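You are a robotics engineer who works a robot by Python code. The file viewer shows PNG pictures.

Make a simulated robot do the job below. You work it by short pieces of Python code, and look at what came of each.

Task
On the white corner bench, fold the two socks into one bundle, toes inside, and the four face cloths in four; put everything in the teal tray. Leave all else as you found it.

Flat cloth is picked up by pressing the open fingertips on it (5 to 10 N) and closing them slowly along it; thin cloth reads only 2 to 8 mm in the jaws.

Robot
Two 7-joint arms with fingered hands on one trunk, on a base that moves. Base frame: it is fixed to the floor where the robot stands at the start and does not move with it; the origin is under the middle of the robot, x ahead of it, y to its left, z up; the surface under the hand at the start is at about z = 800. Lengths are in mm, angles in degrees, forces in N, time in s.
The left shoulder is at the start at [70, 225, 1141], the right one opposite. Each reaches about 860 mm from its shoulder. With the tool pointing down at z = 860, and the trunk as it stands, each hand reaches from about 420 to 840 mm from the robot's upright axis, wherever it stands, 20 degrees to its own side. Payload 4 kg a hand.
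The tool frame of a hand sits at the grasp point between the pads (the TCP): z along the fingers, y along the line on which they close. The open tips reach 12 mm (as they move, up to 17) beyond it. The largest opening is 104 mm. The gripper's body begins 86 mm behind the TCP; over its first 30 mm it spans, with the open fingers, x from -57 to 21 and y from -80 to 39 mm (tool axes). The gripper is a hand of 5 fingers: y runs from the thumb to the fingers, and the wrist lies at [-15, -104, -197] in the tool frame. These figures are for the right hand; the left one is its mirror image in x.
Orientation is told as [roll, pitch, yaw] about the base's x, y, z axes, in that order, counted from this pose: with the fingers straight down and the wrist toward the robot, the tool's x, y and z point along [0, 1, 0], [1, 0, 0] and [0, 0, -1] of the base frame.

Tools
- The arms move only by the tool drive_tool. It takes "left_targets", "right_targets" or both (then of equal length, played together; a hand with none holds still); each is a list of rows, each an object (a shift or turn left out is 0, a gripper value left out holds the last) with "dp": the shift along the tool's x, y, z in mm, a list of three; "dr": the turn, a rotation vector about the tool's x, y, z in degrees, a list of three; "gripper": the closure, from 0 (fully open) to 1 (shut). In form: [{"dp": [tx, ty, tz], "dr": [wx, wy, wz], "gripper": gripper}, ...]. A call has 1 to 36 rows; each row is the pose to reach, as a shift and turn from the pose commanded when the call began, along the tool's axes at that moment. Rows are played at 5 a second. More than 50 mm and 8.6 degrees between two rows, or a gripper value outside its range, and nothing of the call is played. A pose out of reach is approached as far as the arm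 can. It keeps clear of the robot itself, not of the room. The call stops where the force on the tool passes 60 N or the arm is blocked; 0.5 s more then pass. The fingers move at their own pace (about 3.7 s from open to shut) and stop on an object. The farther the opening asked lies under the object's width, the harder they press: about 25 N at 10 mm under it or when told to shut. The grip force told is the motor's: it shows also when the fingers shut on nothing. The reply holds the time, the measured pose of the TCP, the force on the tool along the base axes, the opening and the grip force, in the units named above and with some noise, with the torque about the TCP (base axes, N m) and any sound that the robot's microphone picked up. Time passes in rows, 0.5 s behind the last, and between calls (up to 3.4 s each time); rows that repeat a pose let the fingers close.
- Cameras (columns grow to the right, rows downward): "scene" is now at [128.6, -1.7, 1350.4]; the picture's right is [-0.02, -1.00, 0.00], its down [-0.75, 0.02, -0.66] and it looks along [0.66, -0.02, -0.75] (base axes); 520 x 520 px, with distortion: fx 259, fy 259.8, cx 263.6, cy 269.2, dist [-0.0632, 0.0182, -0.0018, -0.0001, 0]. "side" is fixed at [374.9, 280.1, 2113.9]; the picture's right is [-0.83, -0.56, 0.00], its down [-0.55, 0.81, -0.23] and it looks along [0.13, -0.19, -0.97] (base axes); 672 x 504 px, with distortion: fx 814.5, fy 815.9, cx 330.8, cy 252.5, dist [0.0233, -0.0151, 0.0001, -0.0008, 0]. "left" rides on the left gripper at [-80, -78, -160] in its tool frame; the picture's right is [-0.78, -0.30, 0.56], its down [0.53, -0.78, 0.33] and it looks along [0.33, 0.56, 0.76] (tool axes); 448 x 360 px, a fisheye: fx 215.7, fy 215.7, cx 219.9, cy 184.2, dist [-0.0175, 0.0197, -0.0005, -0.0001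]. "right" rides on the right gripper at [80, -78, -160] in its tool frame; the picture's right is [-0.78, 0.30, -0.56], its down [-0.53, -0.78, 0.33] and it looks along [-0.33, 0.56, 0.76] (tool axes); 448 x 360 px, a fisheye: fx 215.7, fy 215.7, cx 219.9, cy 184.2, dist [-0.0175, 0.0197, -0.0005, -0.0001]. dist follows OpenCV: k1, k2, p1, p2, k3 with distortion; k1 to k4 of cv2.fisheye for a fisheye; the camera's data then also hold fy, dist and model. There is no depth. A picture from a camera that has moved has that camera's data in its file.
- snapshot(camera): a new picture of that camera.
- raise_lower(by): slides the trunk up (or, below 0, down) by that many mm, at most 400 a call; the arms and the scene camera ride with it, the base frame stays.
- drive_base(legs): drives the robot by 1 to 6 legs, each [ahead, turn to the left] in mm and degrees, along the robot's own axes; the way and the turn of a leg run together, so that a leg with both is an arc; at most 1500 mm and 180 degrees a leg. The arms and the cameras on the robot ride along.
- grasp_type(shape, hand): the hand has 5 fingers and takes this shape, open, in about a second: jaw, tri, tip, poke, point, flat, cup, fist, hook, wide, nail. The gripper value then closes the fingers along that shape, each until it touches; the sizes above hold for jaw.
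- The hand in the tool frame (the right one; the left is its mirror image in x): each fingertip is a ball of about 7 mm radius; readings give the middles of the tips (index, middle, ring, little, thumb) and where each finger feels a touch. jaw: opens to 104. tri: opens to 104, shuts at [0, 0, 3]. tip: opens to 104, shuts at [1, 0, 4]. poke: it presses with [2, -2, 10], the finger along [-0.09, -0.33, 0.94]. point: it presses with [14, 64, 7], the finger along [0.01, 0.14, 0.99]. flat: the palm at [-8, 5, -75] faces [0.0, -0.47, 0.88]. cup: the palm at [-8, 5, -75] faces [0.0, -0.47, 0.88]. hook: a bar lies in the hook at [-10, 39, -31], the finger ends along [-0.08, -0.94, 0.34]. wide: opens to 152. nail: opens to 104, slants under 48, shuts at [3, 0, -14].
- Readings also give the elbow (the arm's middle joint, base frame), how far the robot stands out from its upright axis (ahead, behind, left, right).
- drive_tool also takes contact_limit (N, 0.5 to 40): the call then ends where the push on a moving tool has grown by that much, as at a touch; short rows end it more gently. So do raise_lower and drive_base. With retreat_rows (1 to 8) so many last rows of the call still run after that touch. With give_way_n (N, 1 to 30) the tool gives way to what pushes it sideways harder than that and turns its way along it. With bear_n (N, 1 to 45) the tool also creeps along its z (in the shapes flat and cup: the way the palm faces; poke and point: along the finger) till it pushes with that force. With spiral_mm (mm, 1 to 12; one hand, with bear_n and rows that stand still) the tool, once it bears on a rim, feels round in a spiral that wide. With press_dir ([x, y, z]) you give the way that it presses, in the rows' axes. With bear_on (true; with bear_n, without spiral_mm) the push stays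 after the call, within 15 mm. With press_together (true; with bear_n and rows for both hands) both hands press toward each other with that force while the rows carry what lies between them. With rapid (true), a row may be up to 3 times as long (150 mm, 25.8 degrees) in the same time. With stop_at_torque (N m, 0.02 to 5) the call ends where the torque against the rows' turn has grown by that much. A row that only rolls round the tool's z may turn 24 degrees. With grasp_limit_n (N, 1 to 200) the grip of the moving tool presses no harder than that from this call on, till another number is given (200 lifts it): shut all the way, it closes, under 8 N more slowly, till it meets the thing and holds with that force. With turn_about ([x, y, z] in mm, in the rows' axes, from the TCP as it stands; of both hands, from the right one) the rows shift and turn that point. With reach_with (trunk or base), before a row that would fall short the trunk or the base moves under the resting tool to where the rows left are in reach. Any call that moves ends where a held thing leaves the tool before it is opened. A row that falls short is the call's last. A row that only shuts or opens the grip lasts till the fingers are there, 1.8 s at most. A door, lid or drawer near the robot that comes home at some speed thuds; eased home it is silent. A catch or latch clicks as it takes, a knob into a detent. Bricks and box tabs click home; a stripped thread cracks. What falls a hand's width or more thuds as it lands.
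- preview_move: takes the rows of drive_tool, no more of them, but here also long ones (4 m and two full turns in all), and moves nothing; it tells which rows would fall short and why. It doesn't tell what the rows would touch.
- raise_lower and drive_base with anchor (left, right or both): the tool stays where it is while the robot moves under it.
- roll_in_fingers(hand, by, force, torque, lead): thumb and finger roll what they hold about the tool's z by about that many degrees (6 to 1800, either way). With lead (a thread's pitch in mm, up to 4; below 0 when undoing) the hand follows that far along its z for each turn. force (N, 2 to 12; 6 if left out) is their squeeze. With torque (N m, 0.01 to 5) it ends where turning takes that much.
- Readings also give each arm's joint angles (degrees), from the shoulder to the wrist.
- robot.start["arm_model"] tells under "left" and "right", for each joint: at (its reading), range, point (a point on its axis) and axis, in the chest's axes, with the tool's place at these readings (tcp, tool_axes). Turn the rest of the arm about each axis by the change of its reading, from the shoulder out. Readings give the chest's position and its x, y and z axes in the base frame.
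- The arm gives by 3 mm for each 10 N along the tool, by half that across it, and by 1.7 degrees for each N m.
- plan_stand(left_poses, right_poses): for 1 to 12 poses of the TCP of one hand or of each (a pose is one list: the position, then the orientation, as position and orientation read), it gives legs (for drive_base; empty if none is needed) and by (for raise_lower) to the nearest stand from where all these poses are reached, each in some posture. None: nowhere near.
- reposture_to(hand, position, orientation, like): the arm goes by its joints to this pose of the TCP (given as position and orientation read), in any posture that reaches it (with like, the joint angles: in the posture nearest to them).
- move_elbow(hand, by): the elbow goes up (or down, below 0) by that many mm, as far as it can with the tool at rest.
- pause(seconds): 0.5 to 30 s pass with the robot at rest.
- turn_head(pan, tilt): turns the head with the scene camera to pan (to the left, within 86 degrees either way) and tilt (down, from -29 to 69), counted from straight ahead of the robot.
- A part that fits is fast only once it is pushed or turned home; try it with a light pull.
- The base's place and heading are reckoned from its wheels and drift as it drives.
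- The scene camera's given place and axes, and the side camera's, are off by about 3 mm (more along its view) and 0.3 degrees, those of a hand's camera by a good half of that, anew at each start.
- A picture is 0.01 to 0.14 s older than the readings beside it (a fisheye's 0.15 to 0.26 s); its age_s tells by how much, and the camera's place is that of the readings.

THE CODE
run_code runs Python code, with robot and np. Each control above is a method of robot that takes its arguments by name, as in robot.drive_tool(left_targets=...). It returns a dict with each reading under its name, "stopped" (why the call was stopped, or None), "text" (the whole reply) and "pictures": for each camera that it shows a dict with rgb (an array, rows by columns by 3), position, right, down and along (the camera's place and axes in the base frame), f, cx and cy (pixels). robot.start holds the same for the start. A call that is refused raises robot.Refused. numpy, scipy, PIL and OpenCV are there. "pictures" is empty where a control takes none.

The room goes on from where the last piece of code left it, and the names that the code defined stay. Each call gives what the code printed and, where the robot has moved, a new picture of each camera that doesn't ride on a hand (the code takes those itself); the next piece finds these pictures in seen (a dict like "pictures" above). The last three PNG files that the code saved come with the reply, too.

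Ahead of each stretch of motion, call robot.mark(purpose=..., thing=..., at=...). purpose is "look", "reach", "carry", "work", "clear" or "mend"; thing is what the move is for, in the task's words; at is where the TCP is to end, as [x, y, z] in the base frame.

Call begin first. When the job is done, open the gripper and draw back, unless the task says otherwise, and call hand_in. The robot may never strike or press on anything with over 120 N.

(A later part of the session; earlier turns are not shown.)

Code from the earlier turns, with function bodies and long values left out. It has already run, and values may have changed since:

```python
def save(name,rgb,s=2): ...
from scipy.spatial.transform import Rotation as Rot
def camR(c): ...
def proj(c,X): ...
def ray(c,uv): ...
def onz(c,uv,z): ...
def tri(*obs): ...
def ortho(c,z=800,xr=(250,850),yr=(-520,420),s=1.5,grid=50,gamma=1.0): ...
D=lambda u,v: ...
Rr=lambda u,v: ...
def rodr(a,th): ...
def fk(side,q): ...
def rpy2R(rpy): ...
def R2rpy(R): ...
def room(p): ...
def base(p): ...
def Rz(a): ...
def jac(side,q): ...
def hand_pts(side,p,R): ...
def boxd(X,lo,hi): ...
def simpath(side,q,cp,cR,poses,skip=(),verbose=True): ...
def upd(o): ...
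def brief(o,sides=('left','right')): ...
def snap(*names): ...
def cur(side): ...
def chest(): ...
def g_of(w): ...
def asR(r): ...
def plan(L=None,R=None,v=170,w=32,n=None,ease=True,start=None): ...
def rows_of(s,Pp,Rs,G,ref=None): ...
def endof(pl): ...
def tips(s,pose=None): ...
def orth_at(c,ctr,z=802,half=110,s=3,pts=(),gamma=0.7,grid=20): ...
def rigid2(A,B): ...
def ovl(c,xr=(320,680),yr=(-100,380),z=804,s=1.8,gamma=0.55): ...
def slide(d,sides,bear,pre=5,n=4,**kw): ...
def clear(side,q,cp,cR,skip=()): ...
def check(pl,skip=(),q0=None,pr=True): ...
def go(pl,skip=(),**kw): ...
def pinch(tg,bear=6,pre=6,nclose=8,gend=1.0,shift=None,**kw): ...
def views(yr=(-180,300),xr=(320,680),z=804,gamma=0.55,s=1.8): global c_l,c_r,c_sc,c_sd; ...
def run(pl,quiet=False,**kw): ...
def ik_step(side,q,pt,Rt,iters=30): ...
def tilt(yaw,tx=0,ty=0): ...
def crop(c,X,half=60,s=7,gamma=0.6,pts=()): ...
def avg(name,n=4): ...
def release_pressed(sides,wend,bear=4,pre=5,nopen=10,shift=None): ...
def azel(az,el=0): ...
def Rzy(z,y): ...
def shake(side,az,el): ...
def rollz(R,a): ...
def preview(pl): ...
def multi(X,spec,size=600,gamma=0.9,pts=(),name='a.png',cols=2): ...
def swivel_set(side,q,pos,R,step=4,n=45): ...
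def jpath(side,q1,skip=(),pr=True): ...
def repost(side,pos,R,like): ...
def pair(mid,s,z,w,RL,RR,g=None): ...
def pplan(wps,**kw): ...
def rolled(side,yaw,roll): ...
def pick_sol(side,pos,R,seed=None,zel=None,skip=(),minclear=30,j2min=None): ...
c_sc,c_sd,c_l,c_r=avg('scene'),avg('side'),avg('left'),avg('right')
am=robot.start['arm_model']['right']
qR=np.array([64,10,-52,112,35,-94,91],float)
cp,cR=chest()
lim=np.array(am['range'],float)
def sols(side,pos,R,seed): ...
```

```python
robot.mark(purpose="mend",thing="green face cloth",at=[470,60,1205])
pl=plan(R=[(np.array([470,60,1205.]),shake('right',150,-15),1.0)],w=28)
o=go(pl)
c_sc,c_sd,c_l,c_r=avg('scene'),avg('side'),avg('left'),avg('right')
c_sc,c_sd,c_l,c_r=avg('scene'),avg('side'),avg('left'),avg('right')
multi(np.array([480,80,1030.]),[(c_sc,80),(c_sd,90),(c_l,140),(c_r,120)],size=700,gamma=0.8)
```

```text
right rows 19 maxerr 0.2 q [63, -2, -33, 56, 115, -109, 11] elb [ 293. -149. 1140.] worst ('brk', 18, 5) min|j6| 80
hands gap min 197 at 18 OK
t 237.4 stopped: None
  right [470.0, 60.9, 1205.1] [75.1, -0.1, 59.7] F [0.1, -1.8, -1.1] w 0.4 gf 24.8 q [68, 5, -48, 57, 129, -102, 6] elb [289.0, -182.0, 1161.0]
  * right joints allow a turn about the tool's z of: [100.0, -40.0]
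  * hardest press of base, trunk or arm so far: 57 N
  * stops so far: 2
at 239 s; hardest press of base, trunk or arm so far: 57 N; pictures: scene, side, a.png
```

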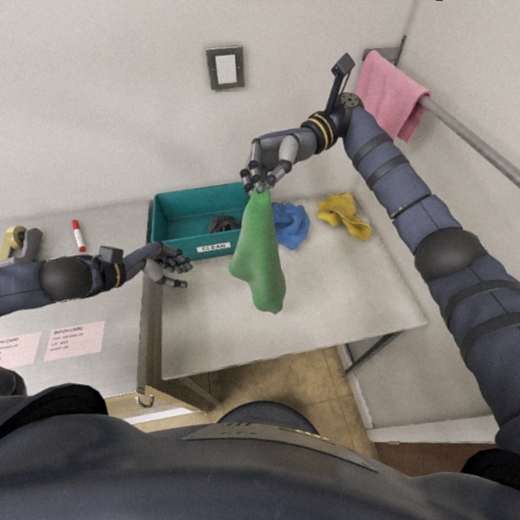

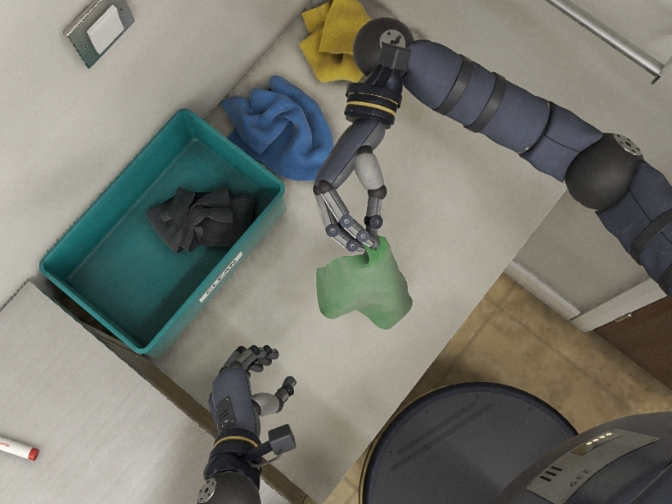

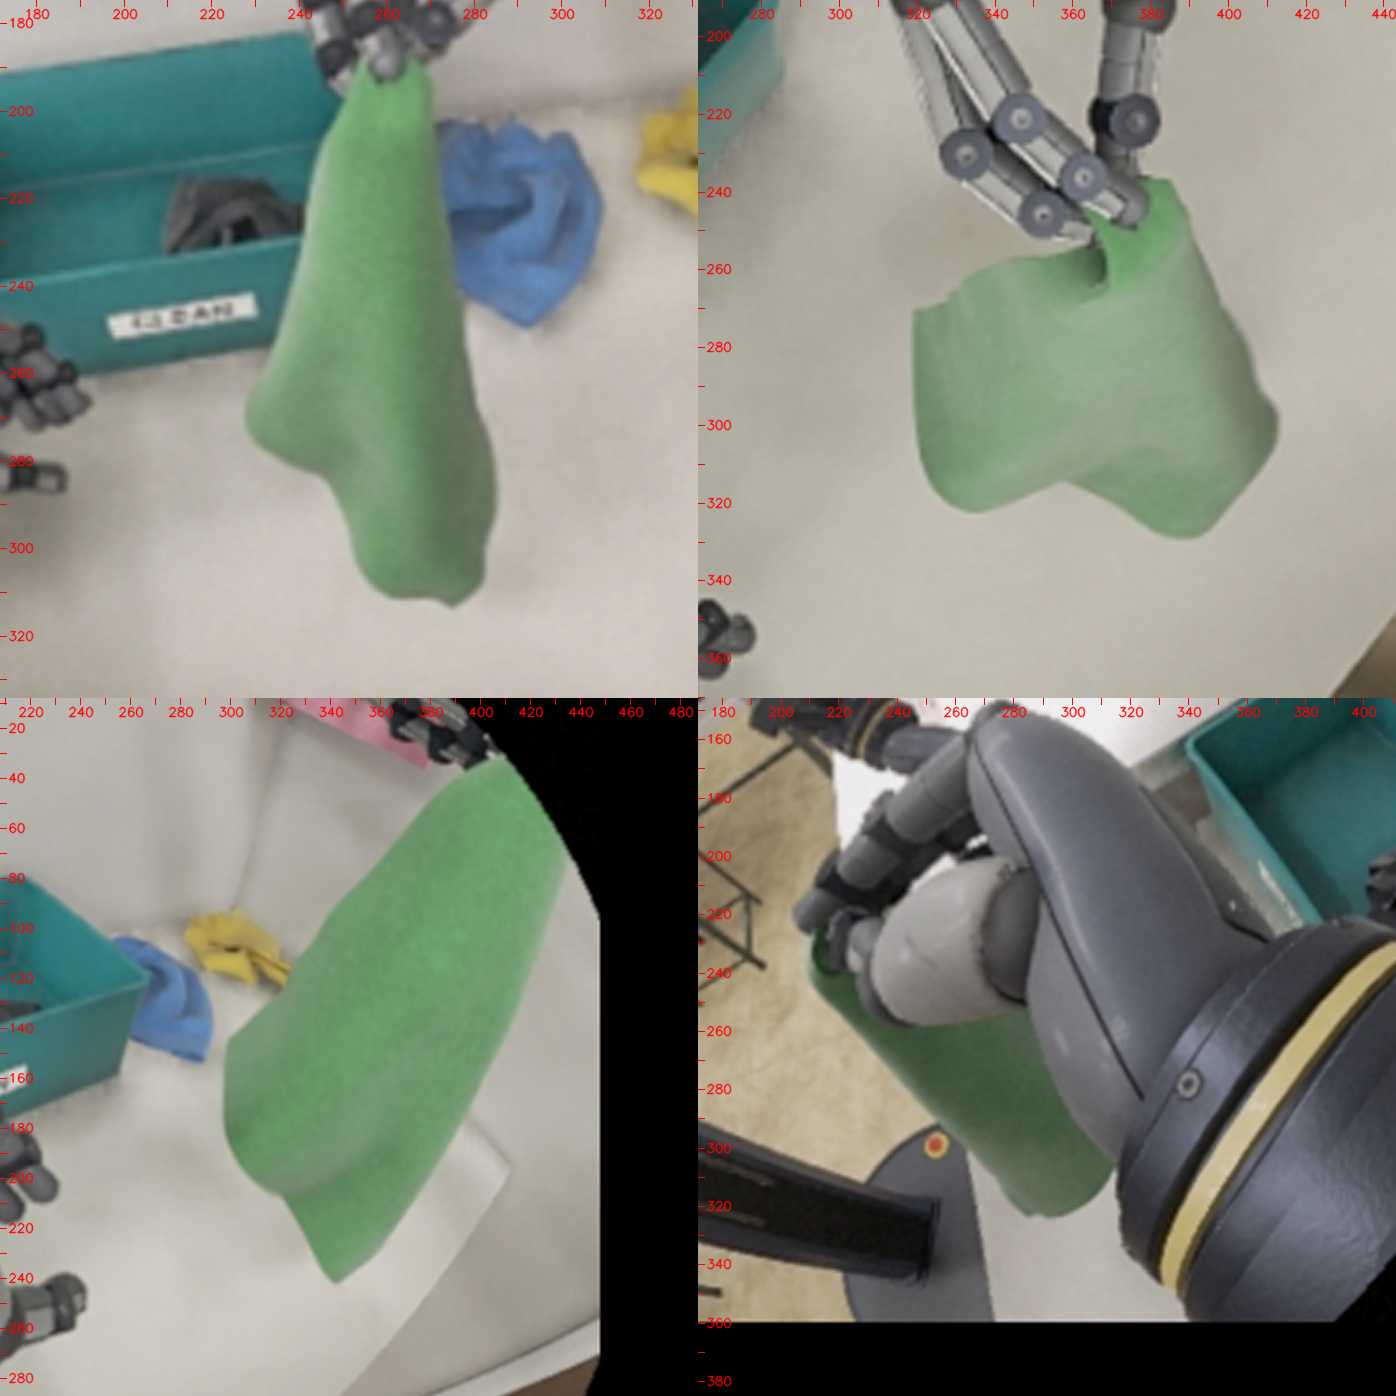

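```python
c_sc,c_sd,c_l,c_r=avg('scene'),avg('side'),avg('left'),avg('right')
c_sc,c_sd,c_l,c_r=avg('scene'),avg('side'),avg('left'),avg('right')
E,res=tri((c_sd,(319,270)),(c_l,(299,146))); print(E,res)
multi(E+np.array([-30,20,0]),[(c_sc,45),(c_sd,55),(c_l,80),(c_r,120)],size=700,gamma=0.8,pts=[E])
```

```text
[534.6  87.5 988.2] [0.4, 0.5]
at 239 s; hardest press of base, trunk or arm so far: 57 N; pictures: a.png
```

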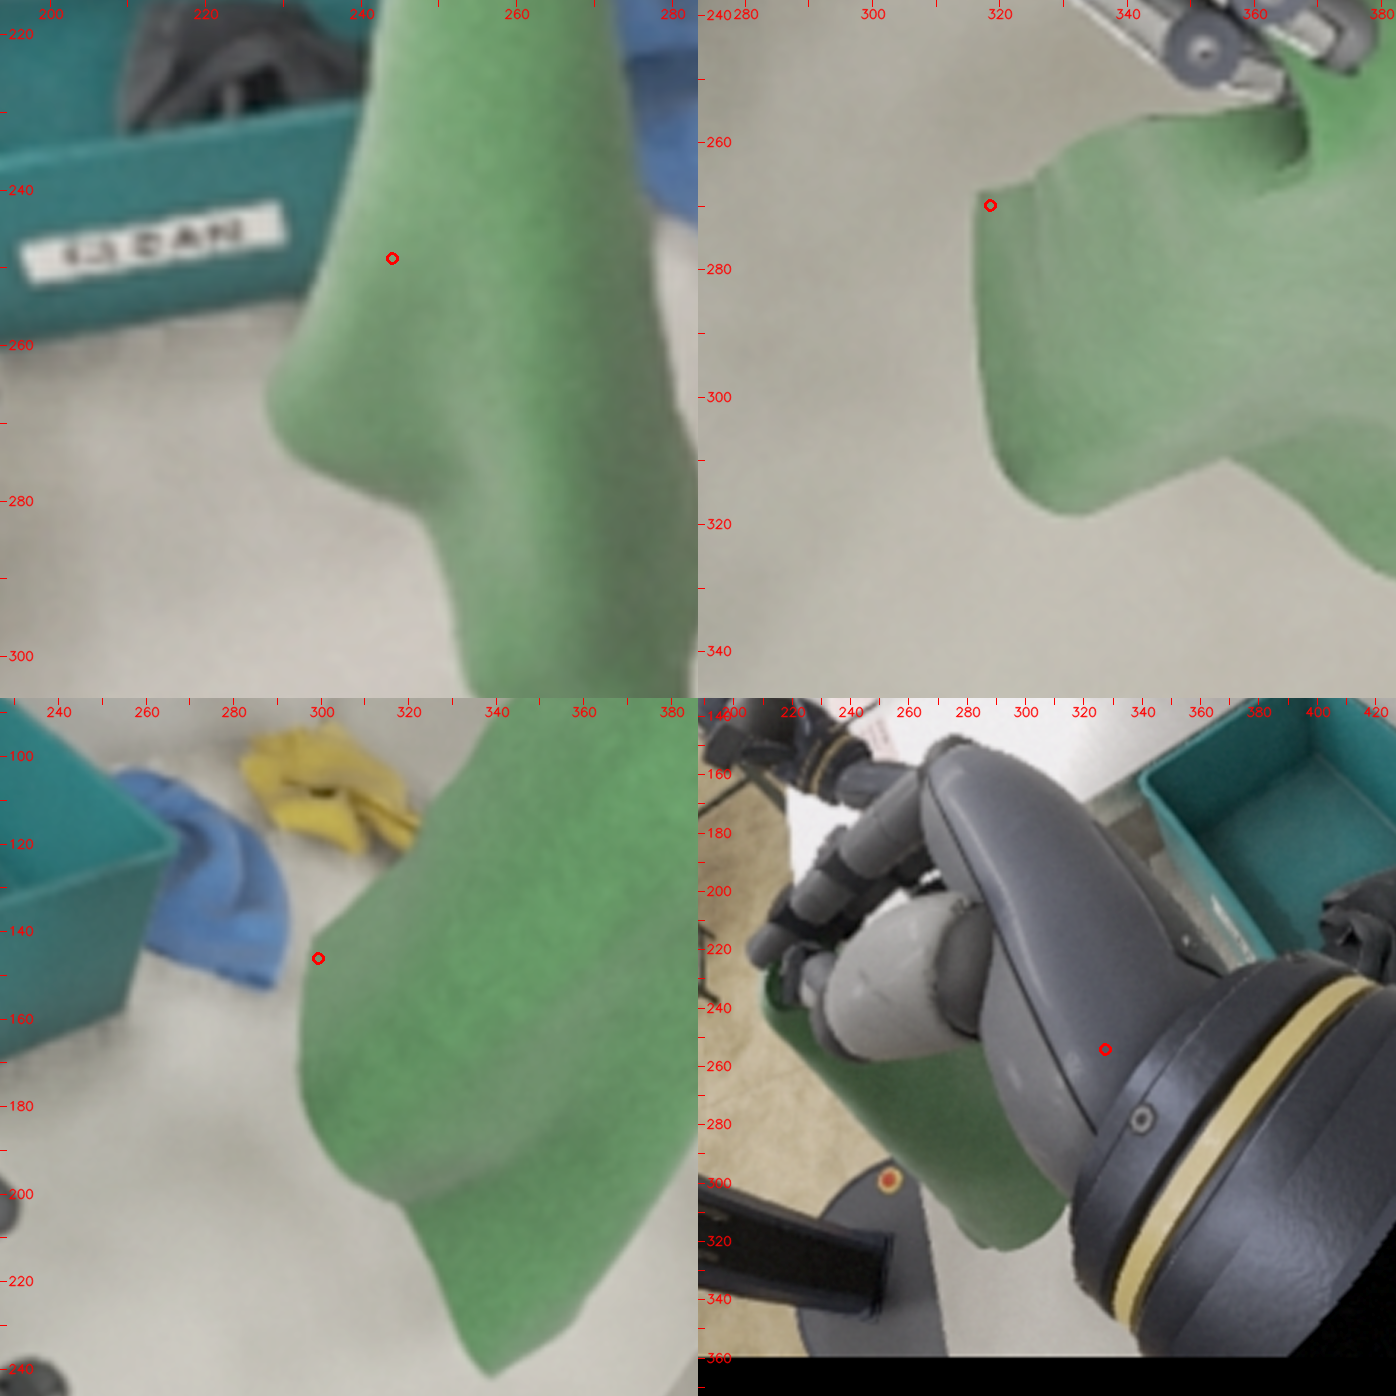

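```python
for P,az,el in [((450,70,1170),155,-40),((440,80,1170),160,-40),((430,60,1165),160,-45),((420,90,1170),160,-35)]:
    pl=plan(R=[(np.array(P,float),shake('right',az,el),1.0)],L=[(np.array([580,190,985.]),shake('left',-155,-25),g_of(32))],w=30)
    print('---',P,az,el)
    r=check(pl)
for P,az,el in [((520,100,960),-170,-20),((500,100,960),-185,-20),((490,100,960),-200,-20)]:
    pl=plan(L=[(np.array([580,190,985.]),shake('left',-155,-25),g_of(32)),(np.array(P,float),shake('left',az,el),g_of(32))],w=30)
    print('---',P,az,el)
    r=check(pl)
```

```text
--- (450, 70, 1170) 155 -40
left rows 11 maxerr 0.2 q [53, 53, -69, 67, 147, -74, -28] elb [ 456.  525. 1149.] worst ('trayF', 45, 10) min|j6| 14
right rows 11 maxerr 0.1 q [69, 8, -52, 71, 117, -98, -4] elb [ 283. -199. 1170.] worst ('brk', 6, 10) min|j6| 98
hands gap min 182 at 10 OK
--- (440, 80, 1170) 160 -40
left rows 11 maxerr 0.2 q [53, 53, -69, 67, 147, -74, -28] elb [ 456.  525. 1149.] worst ('trayF', 45, 10) min|j6| 14
right rows 11 maxerr 0.2 q [70, 6, -52, 71, 117, -101, -6] elb [ 290. -187. 1171.] worst ('brk', 13, 9) min|j6| 101
hands gap min 181 at 10 OK
--- (430, 60, 1165) 160 -45
left rows 11 maxerr 0.2 q [53, 53, -69, 67, 147, -74, -28] elb [ 456.  525. 1149.] worst ('trayF', 45, 10) min|j6| 14
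right rows 11 maxerr 0.2 q [69, 10, -52, 77, 116, -100, -7] elb [ 277. -208. 1168.] worst ('brk', 3, 9) min|j6| 100
hands gap min 192 at 7 OK
--- (420, 90, 1170) 160 -35
left rows 11 maxerr 0.2 q [53, 53, -69, 67, 147, -74, -28] elb [ 456.  525. 1149.] worst ('trayF', 45, 10) min|j6| 14
right rows 11 maxerr 0.1 q [67, 6, -52, 74, 120, -100, -1] elb [ 283. -189. 1155.] worst ('brk', 24, 0) min|j6| 100
hands gap min 183 at 7 OK
--- (520, 100, 960) -170 -20
left rows 14 maxerr 0.2 q [54, 36, -73, 60, 144, -80, -28] elb [ 476.  437. 1117.] worst ('trayF', 39, 10) min|j6| 14
hands gap min 156 at 13 OK
--- (500, 100, 960) -185 -20
left rows 16 maxerr 0.2 q [58, 28, -76, 51, 141, -94, -33] elb [ 485.  387. 1119.] worst ('trayF', 40, 11) min|j6| 13
hands gap min 136 at 15 OK
--- (490, 100, 960) -200 -20
left rows 18 maxerr 0.2 q [62, 17, -79, 37, 137, -108, -40] elb [ 486.  324. 1125.] worst ('trayF', 40, 11) min|j6| 13
hands gap min 115 at 17 OK
at 239 s; hardest press of base, trunk or arm so far: 57 N; pictures: none, as the robot has not moved
```

```python
robot.mark(purpose="reach",thing="green face cloth, second corner",at=[590,195,985])
pl=plan(R=[(np.array([440,80,1170.]),shake('right',160,-40),1.0)],L=[(np.array([590,195,985.]),shake('left',-152,-25),g_of(34))],w=22)
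o=go(pl)
def look(X,h=(80,90,140,120),pts=(),gamma=0.8):
    global c_sc,c_sd,c_l,c_r
    c_sc,c_sd,c_l,c_r=avg('scene'),avg('side'),avg('left'),avg('right')
    multi(np.array(X,float),[(c,k) for c,k in zip((c_sc,c_sd,c_l,c_r),h) if k],size=700,gamma=gamma,pts=pts)
```

```text
left rows 13 maxerr 0.1 q [52, 54, -68, 67, 148, -72, -28] elb [ 454.  530. 1150.] worst ('trayF', 39, 12) min|j6| 13
right rows 13 maxerr 0.1 q [70, 6, -52, 71, 117, -101, -6] elb [ 290. -187. 1171.] worst ('brk', 13, 11) min|j6| 101
hands gap min 187 at 9 OK
t 242.4 stopped: None
  left [589.9, 194.2, 985.1] [-65.3, 0.1, -62.1] F [0.8, 4.9, 1.2] w 32.9 gf 0.0 q [51, 53, -65, 67, 146, -73, -27] elb [452.0, 529.0, 1145.0]
  right [440.3, 78.8, 1169.7] [50.0, 0.2, 70.3] F [-0.8, -2.1, -0.7] w 0.4 gf 24.9 q [73, 8, -58, 70, 122, -98, -8] elb [289.0, -199.0, 1188.0]
  * left joints allow a turn about the tool's z of: [50.0, -150.0]
  * right joints allow a turn about the tool's z of: [140.0, -40.0]
  * hardest press of base, trunk or arm so far: 57 N
  * stops so far: 2
at 242 s; hardest press of base, trunk or arm so far: 57 N; pictures: scene, side
```

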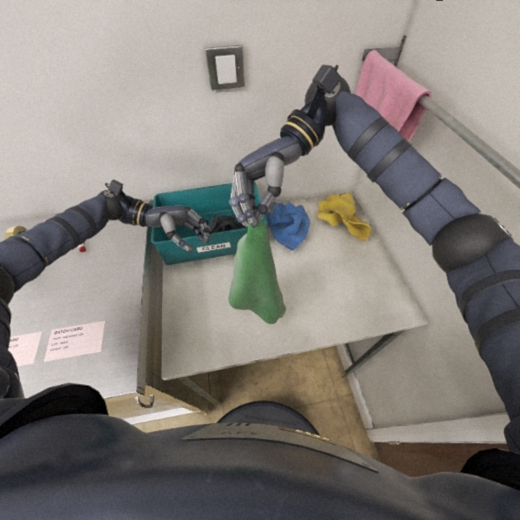

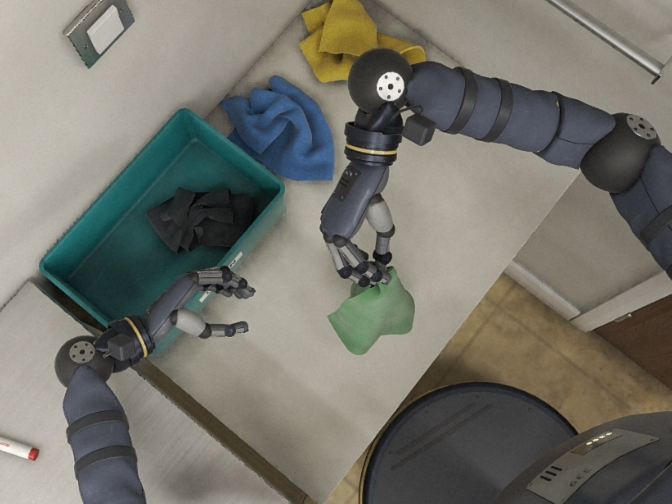

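```python
look([480,100,1000])
```

```text
at 243 s; hardest press of base, trunk or arm so far: 57 N; pictures: a.png
```

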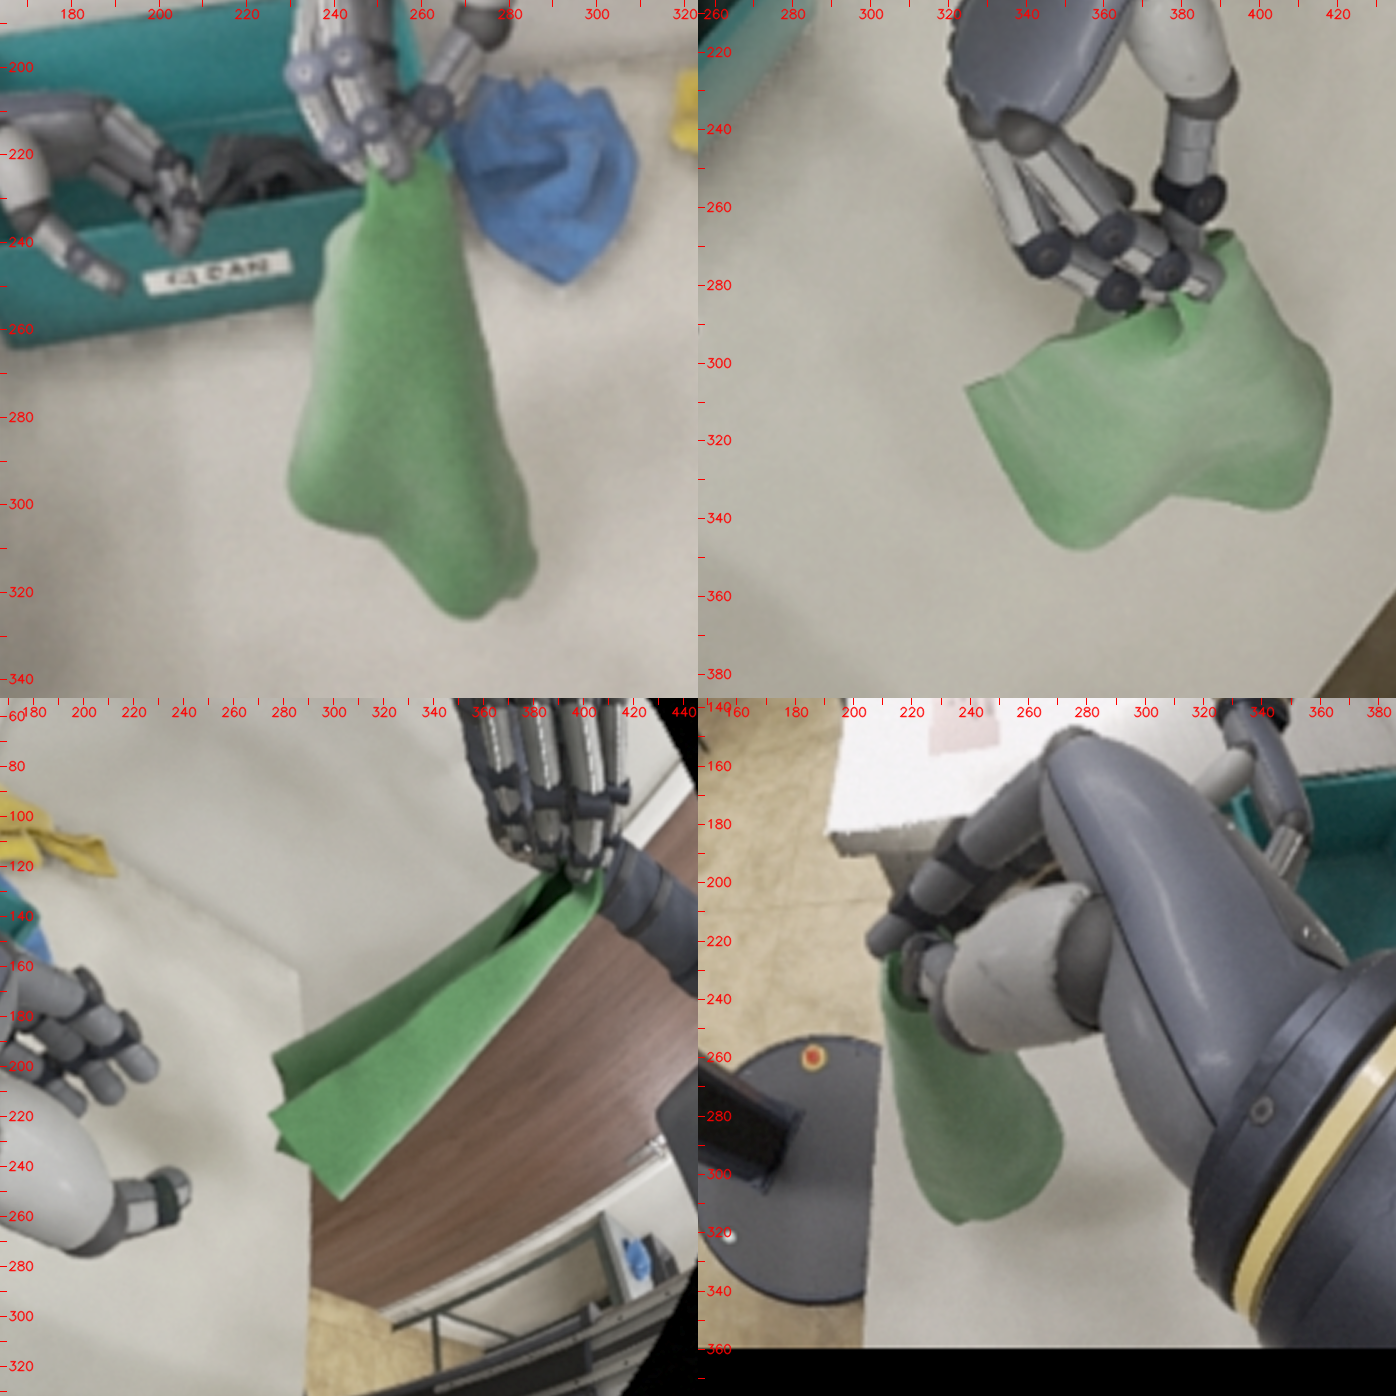

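```python
look([500,120,950],h=(45,45,60,0))
E,res=tri((c_sd,(325,306)),(c_l,(273,219))); print(E,res)
def edge_dir(E,obs):
    # line through E seen in two cameras: each gives a plane
    ns=[]
    for c,px in obs:
        r=ray(c,px); r=np.array(r[1] if isinstance(r,tuple) else r,float)
        n=np.cross(E-np.array(c['position']),r); ns.append(n/np.linalg.norm(n))
    d=np.cross(ns[0],ns[1]); d/=np.linalg.norm(d)
    c,px=obs[0]
    if np.dot(np.array(proj(c,E+10*d)).ravel()-np.array(proj(c,E)).ravel(),np.array(px)-np.array(proj(c,E)).ravel())<0: d=-d
    return d
lo=edge_dir(E,[(c_sd,(340,333)),(c_l,(292,242))]); up=edge_dir(E,[(c_sd,(336,302)),(c_l,(303,197))])
n=np.cross(up,lo); n/=np.linalg.norm(n)
ae=lambda d:(round(np.degrees(np.arctan2(d[1],d[0]))),round(np.degrees(np.arcsin(d[2]))))
print('lo',lo.round(2),ae(lo),'up',up.round(2),ae(up),'n',ae(n),ae(-n),np.degrees(np.arccos(lo@up)))
```

```text
[501.9 119.7 948.1] [0.2, 0.2]
lo [-0.89  0.44 -0.14] (154, -8) up [-0.44 -0.41  0.79] (-137, 53) n (-111, -34) (69, 34) 84.46234721395919
at 243 s; hardest press of base, trunk or arm so far: 57 N; pictures: a.png
```

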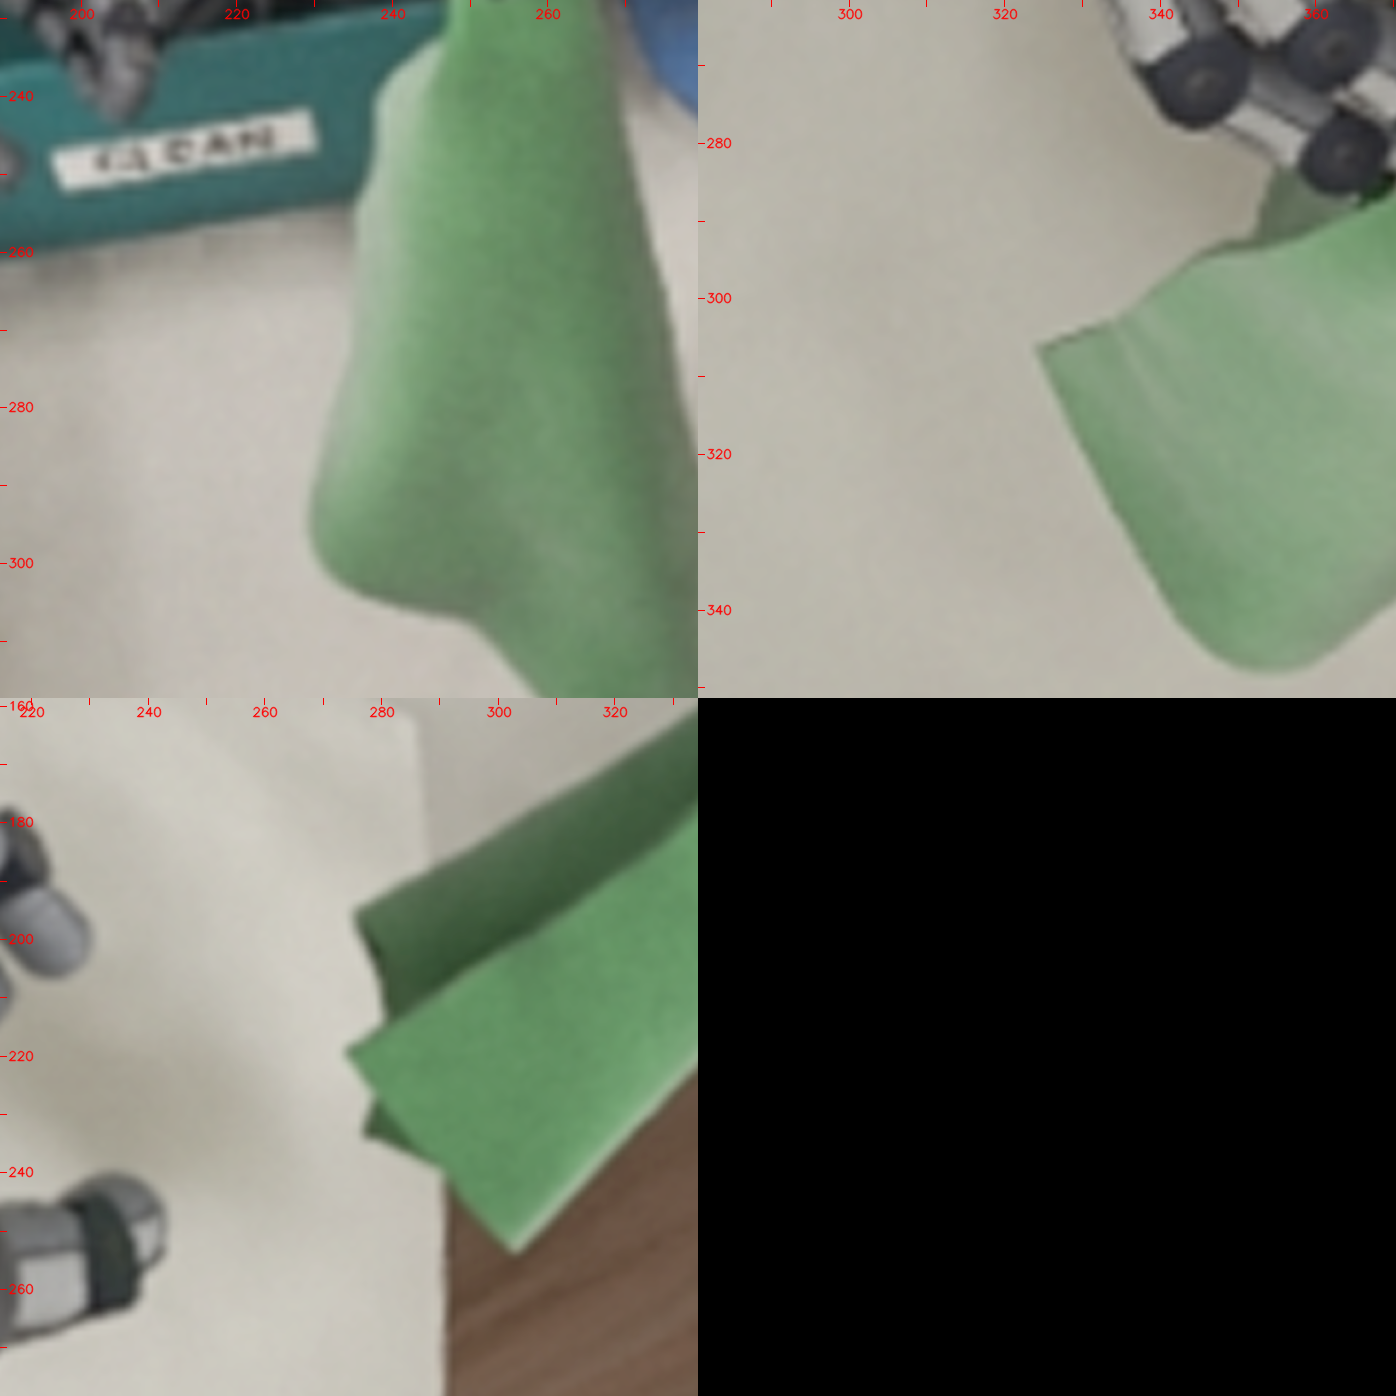

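```python
def frame(z,y):
    z=np.array(z,float); z/=np.linalg.norm(z); y=np.array(y,float); y=y-z*(y@z); y/=np.linalg.norm(y)
    return np.c_[np.cross(y,z),y,z]
def dirv(az,el=0):
    a,e=np.radians([az,el]); return np.array([np.cos(a)*np.cos(e),np.sin(a)*np.cos(e),np.sin(e)])
RL=frame(dirv(-190,-10),dirv(-100,-15))
print(RL.round(2),shake('left',-190,-10).round(2))
T=E+17*lo+19*up
pre=T-62*dirv(-196,-8)
pl=plan(L=[(pre,RL,g_of(34)),(T,RL,g_of(34))],w=26,v=120)
r=check(pl); preview(pl); print(T,pre)
print(tri((c_sd,(355,283)),(c_l,(275,196))))
```

```text
[[ 0.21 -0.12 -0.97]
 [ 0.22 -0.96  0.17]
 [-0.95 -0.25 -0.17]] [[ 0.17 -0.17 -0.97]
 [-0.03 -0.98  0.17]
 [-0.98 -0.   -0.17]]
left rows 12 maxerr 0.2 q [57, 30, -77, 55, 139, -96, -17] elb [ 483.  397. 1117.] worst ('trayF', 26, 5) min|j6| 74
hands gap min 122 at 11 OK
preview: every row is in reach
[478.39611557 119.26233009 960.73783125] [537.41433489 102.33912802 969.36656351]
(array([487.7,  64. , 942.3]), [2.0, 1.8])
at 243 s; hardest press of base, trunk or arm so far: 57 N; pictures: scene, side
```

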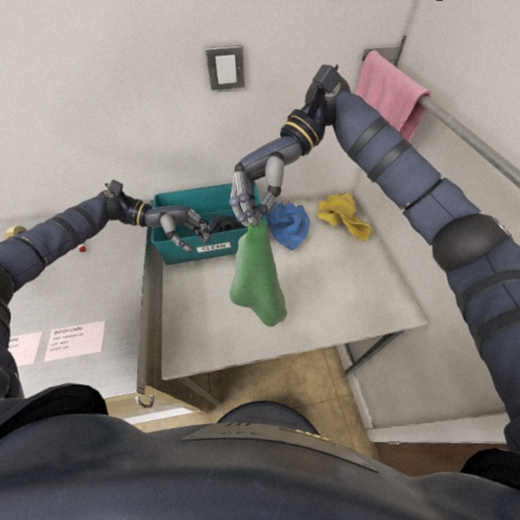

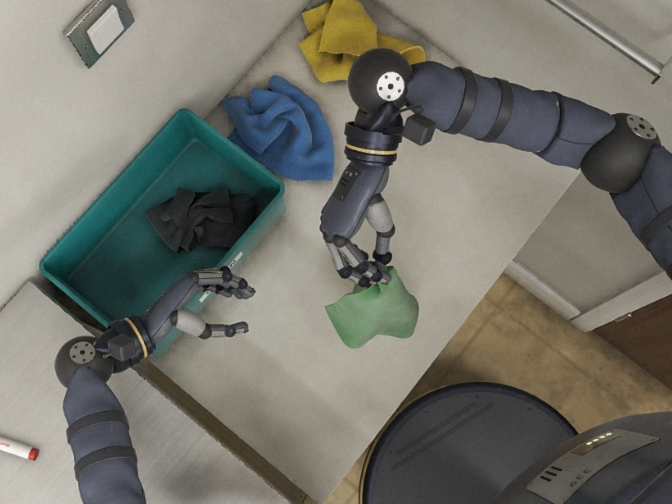

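```python
robot.mark(purpose="reach",thing="green face cloth, second corner",at=T.round().tolist())
pre=T-52*dirv(-196,-8)
o=go(plan(L=[(pre,RL,g_of(34))],w=28,v=130))
look([500,115,955],h=(45,45,60,0),pts=[E,T])
```

```text
left rows 9 maxerr 0.1 q [63, 18, -78, 28, 138, -108, -24] elb [ 489.  324. 1131.] worst ('trayF', 31, 8) min|j6| 74
hands gap min 151 at 8 OK
t 245.6 stopped: None
  left [527.6, 105.7, 967.3] [-79.6, 14.6, -97.1] F [-2.3, 4.8, 0.6] w 32.9 gf 0.0 q [62, 18, -75, 29, 135, -108, -23] elb [488.0, 327.0, 1128.0]
  * left joints allow a turn about the tool's z of: [10.0, -100.0]
  * hardest press of base, trunk or arm so far: 57 N
  * stops so far: 2
at 247 s; hardest press of base, trunk or arm so far: 57 N; pictures: scene, side, a.png
```

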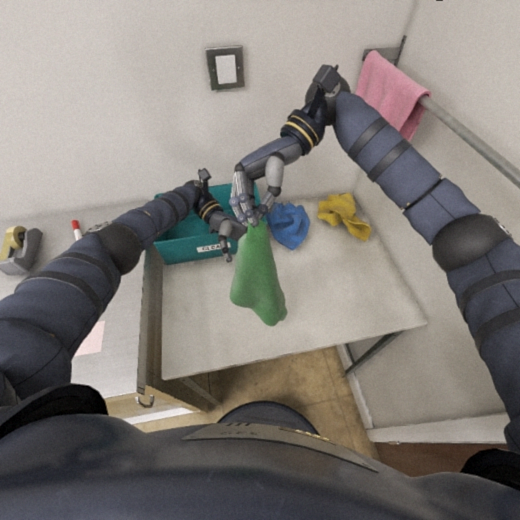

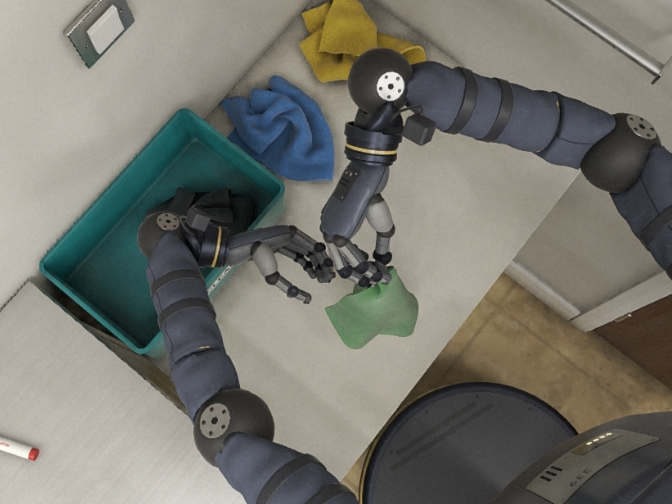

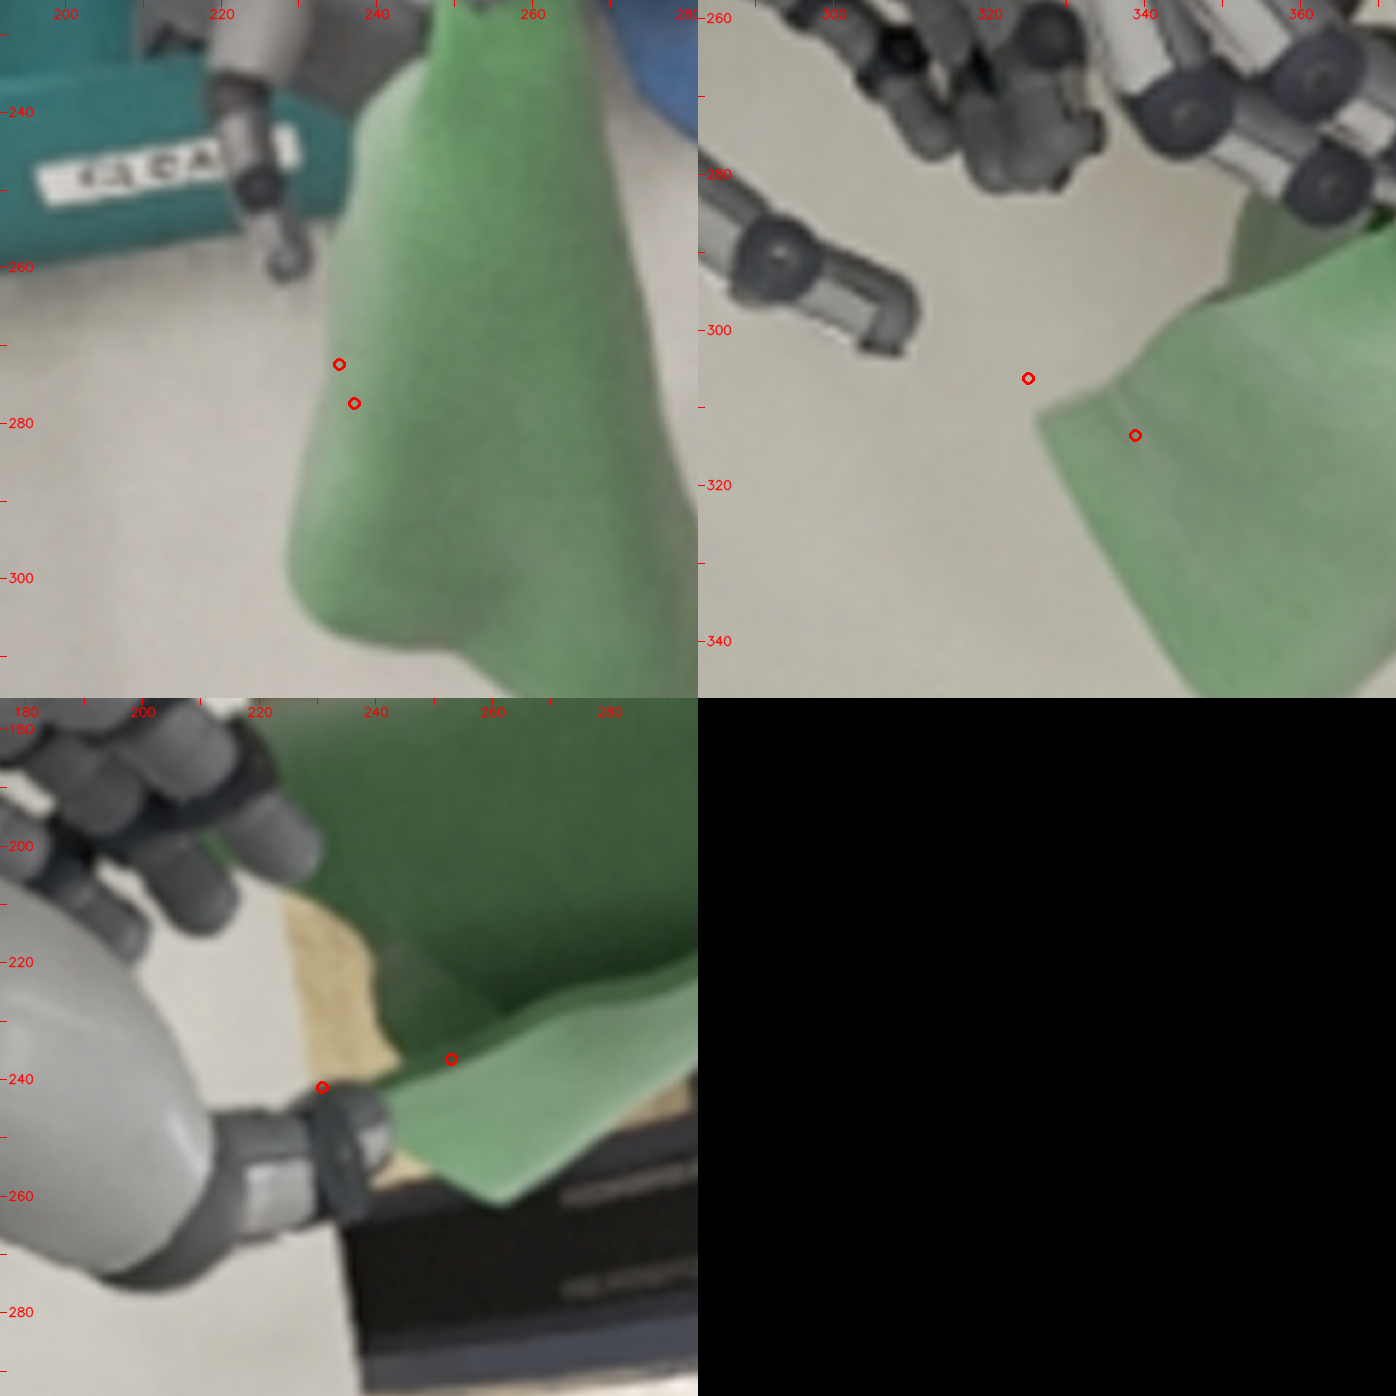

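```python
T2=T+np.array([-3,5,0])
o=go(plan(L=[(T2,RL,g_of(34))],v=90))
o=go(plan(L=[(T2,RL,1.0)],n=7,ease=False))
look(T2,h=(45,45,60,0),pts=[T2])
```

```text
left rows 5 maxerr 0.1 q [56, 31, -75, 56, 137, -96, -16] elb [ 480.  404. 1112.] worst ('trayF', 32, 0) min|j6| 96
hands gap min 123 at 4 OK
t 247.8 stopped: None
  left [475.7, 124.8, 960.7] [-79.5, 14.7, -97.6] F [-0.8, 4.7, 2.5] w 32.9 gf 0.0 q [57, 31, -77, 56, 138, -96, -16] elb [482.0, 404.0, 1117.0]
  * left joints allow a turn about the tool's z of: [30.0, -130.0]
  * hardest press of base, trunk or arm so far: 57 N
  * stops so far: 2
left rows 7 maxerr 0.1 q [57, 31, -77, 56, 138, -96, -16] elb [ 482.  404. 1116.] worst ('trayF', 43, 0) min|j6| 96
hands gap min 123 at 0 OK
t 250.6 stopped: None
  left [475.3, 123.7, 960.7] [-80.0, 14.7, -97.2] F [-0.7, 4.8, 2.5] w 7.4 gf 24.9 q [56, 31, -77, 56, 138, -96, -16] elb [482.0, 405.0, 1116.0]
  * left joints allow a turn about the tool's z of: [30.0, -130.0]
  * hardest press of base, trunk or arm so far: 57 N
  * stops so far: 2
at 252 s; hardest press of base, trunk or arm so far: 57 N; pictures: scene, side, a.png
```

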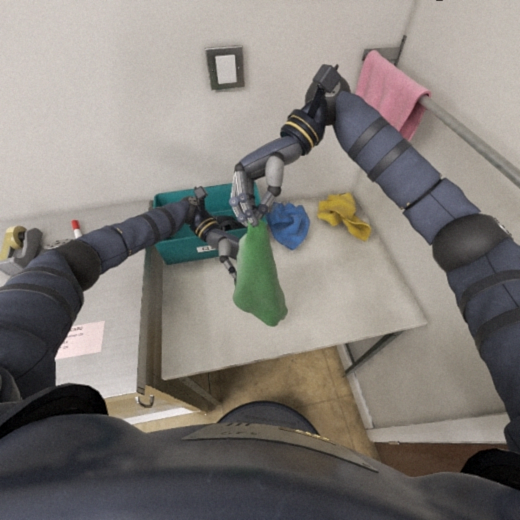

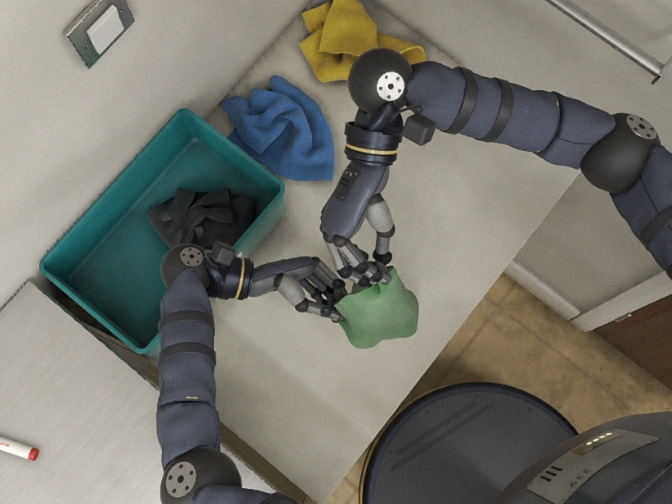

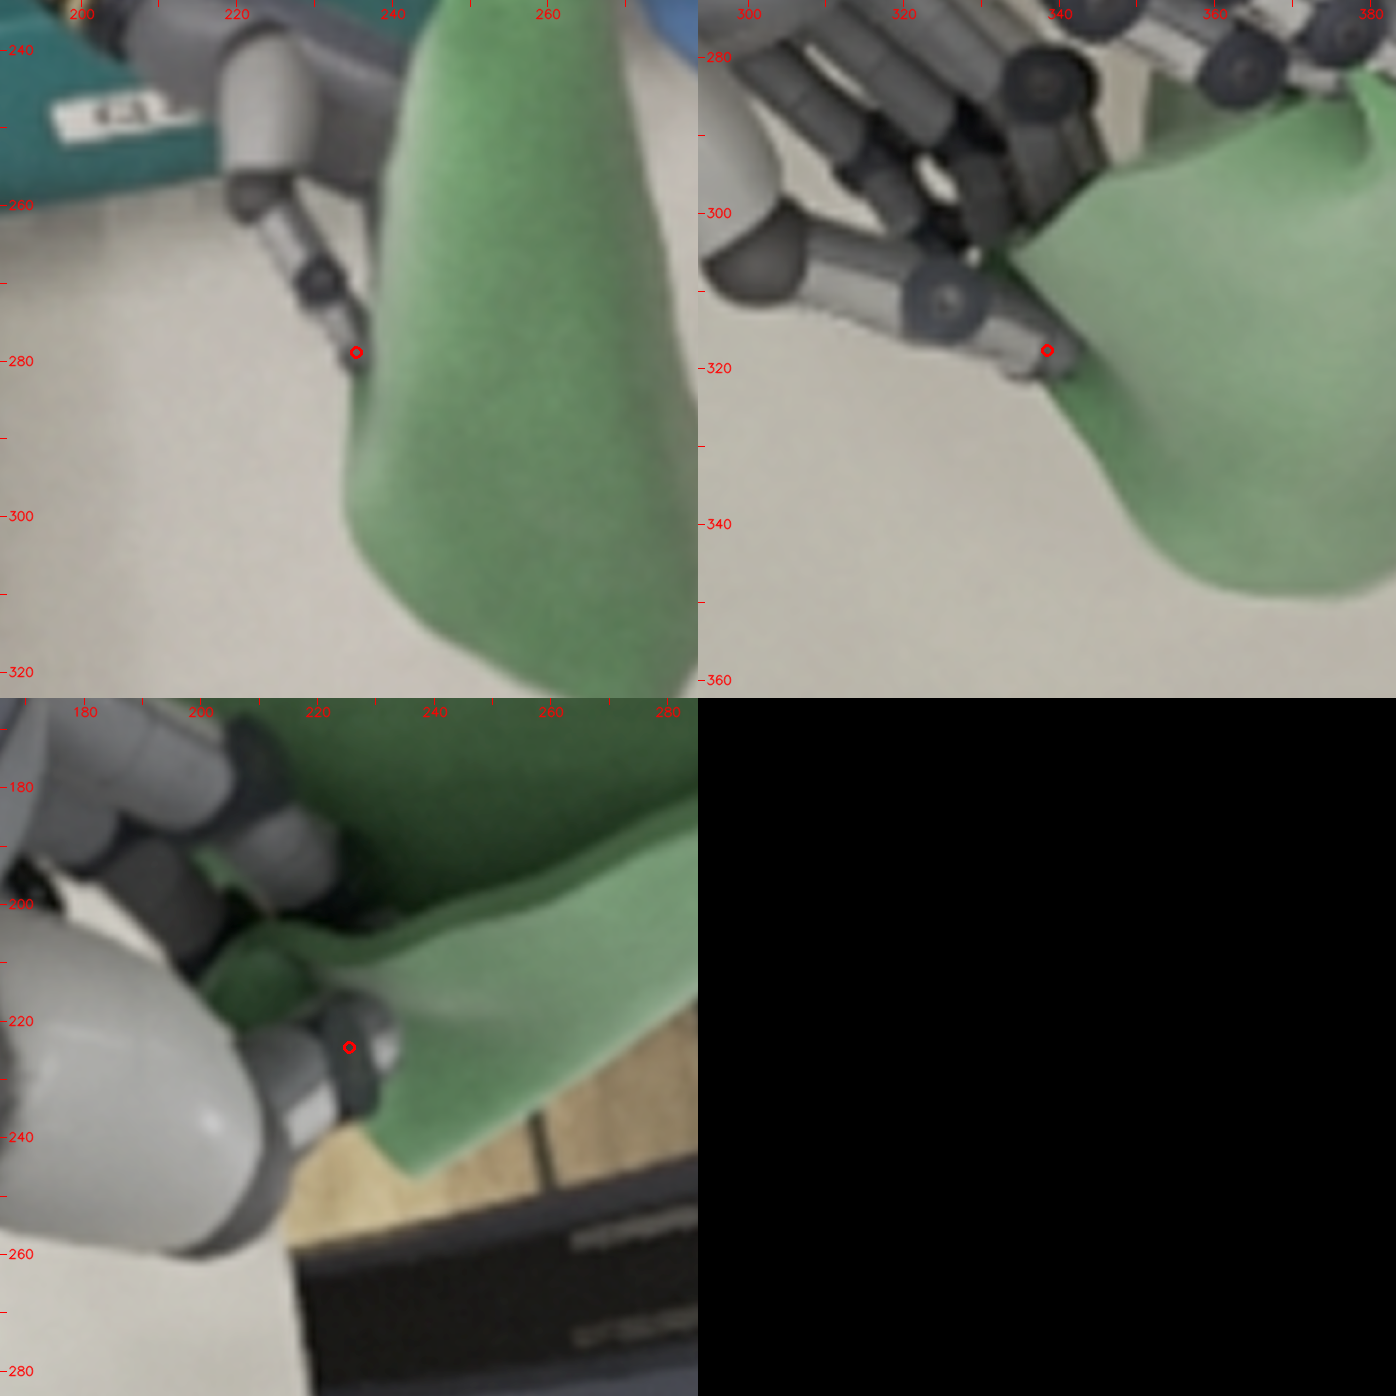

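```python
from scipy.spatial.transform import Slerp
def slerpR(A,B,t): return Slerp([0,1],Rot.from_matrix([A,B]))([t]).as_matrix()[0]
def spread_plan(M,hd,w,RL1,RR1,k=5,wmid=None,dz=0,**kw):
    pL,RL0=cur('left'); pR,RR0=cur('right')
    m0=(pL+pR)/2; d0=pL-pR; w0=np.linalg.norm(d0); d0/=w0; d1=dirv(hd+90)
    ax=np.cross(d0,d1); an=np.arctan2(np.linalg.norm(ax),d0@d1); ax/=np.linalg.norm(ax)
    Ls,Rs=[],[]
    for t in np.linspace(0,1,k+1)[1:]:
        d=Rot.from_rotvec(ax*an*t).apply(d0); m=m0+(np.array(M,float)-m0)*t+np.array([0,0,dz*np.sin(np.pi*t)])
        ww=w0+(w-w0)*t
        if wmid: ww-= wmid*np.sin(np.pi*min(1,t))**0.6 if t<1 else 0
        Ls.append((m+d*ww/2,slerpR(RL0,RL1,t),1.0)); Rs.append((m-d*ww/2,slerpR(RR0,RR1,t),1.0))
    return plan(L=Ls,R=Rs,**kw)
HD=-11
pl=spread_plan((480,72,1090),HD,206,rolled('left',-30,36),rolled('right',-45,36),wmid=12,w=28)
r=check(pl)
print(pl.keys() if hasattr(pl,'keys') else type(pl))
```

```text
Traceback (most recent call last):
  File "code95", line 16, in <module>
    pl=spread_plan((480,72,1090),HD,206,rolled('left',-30,36),rolled('right',-45,36),wmid=12,w=28)
TypeError: spread_plan() got multiple values for argument 'w'
at 252 s; hardest press of base, trunk or arm so far: 57 N; pictures: none, as the robot has not moved
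```

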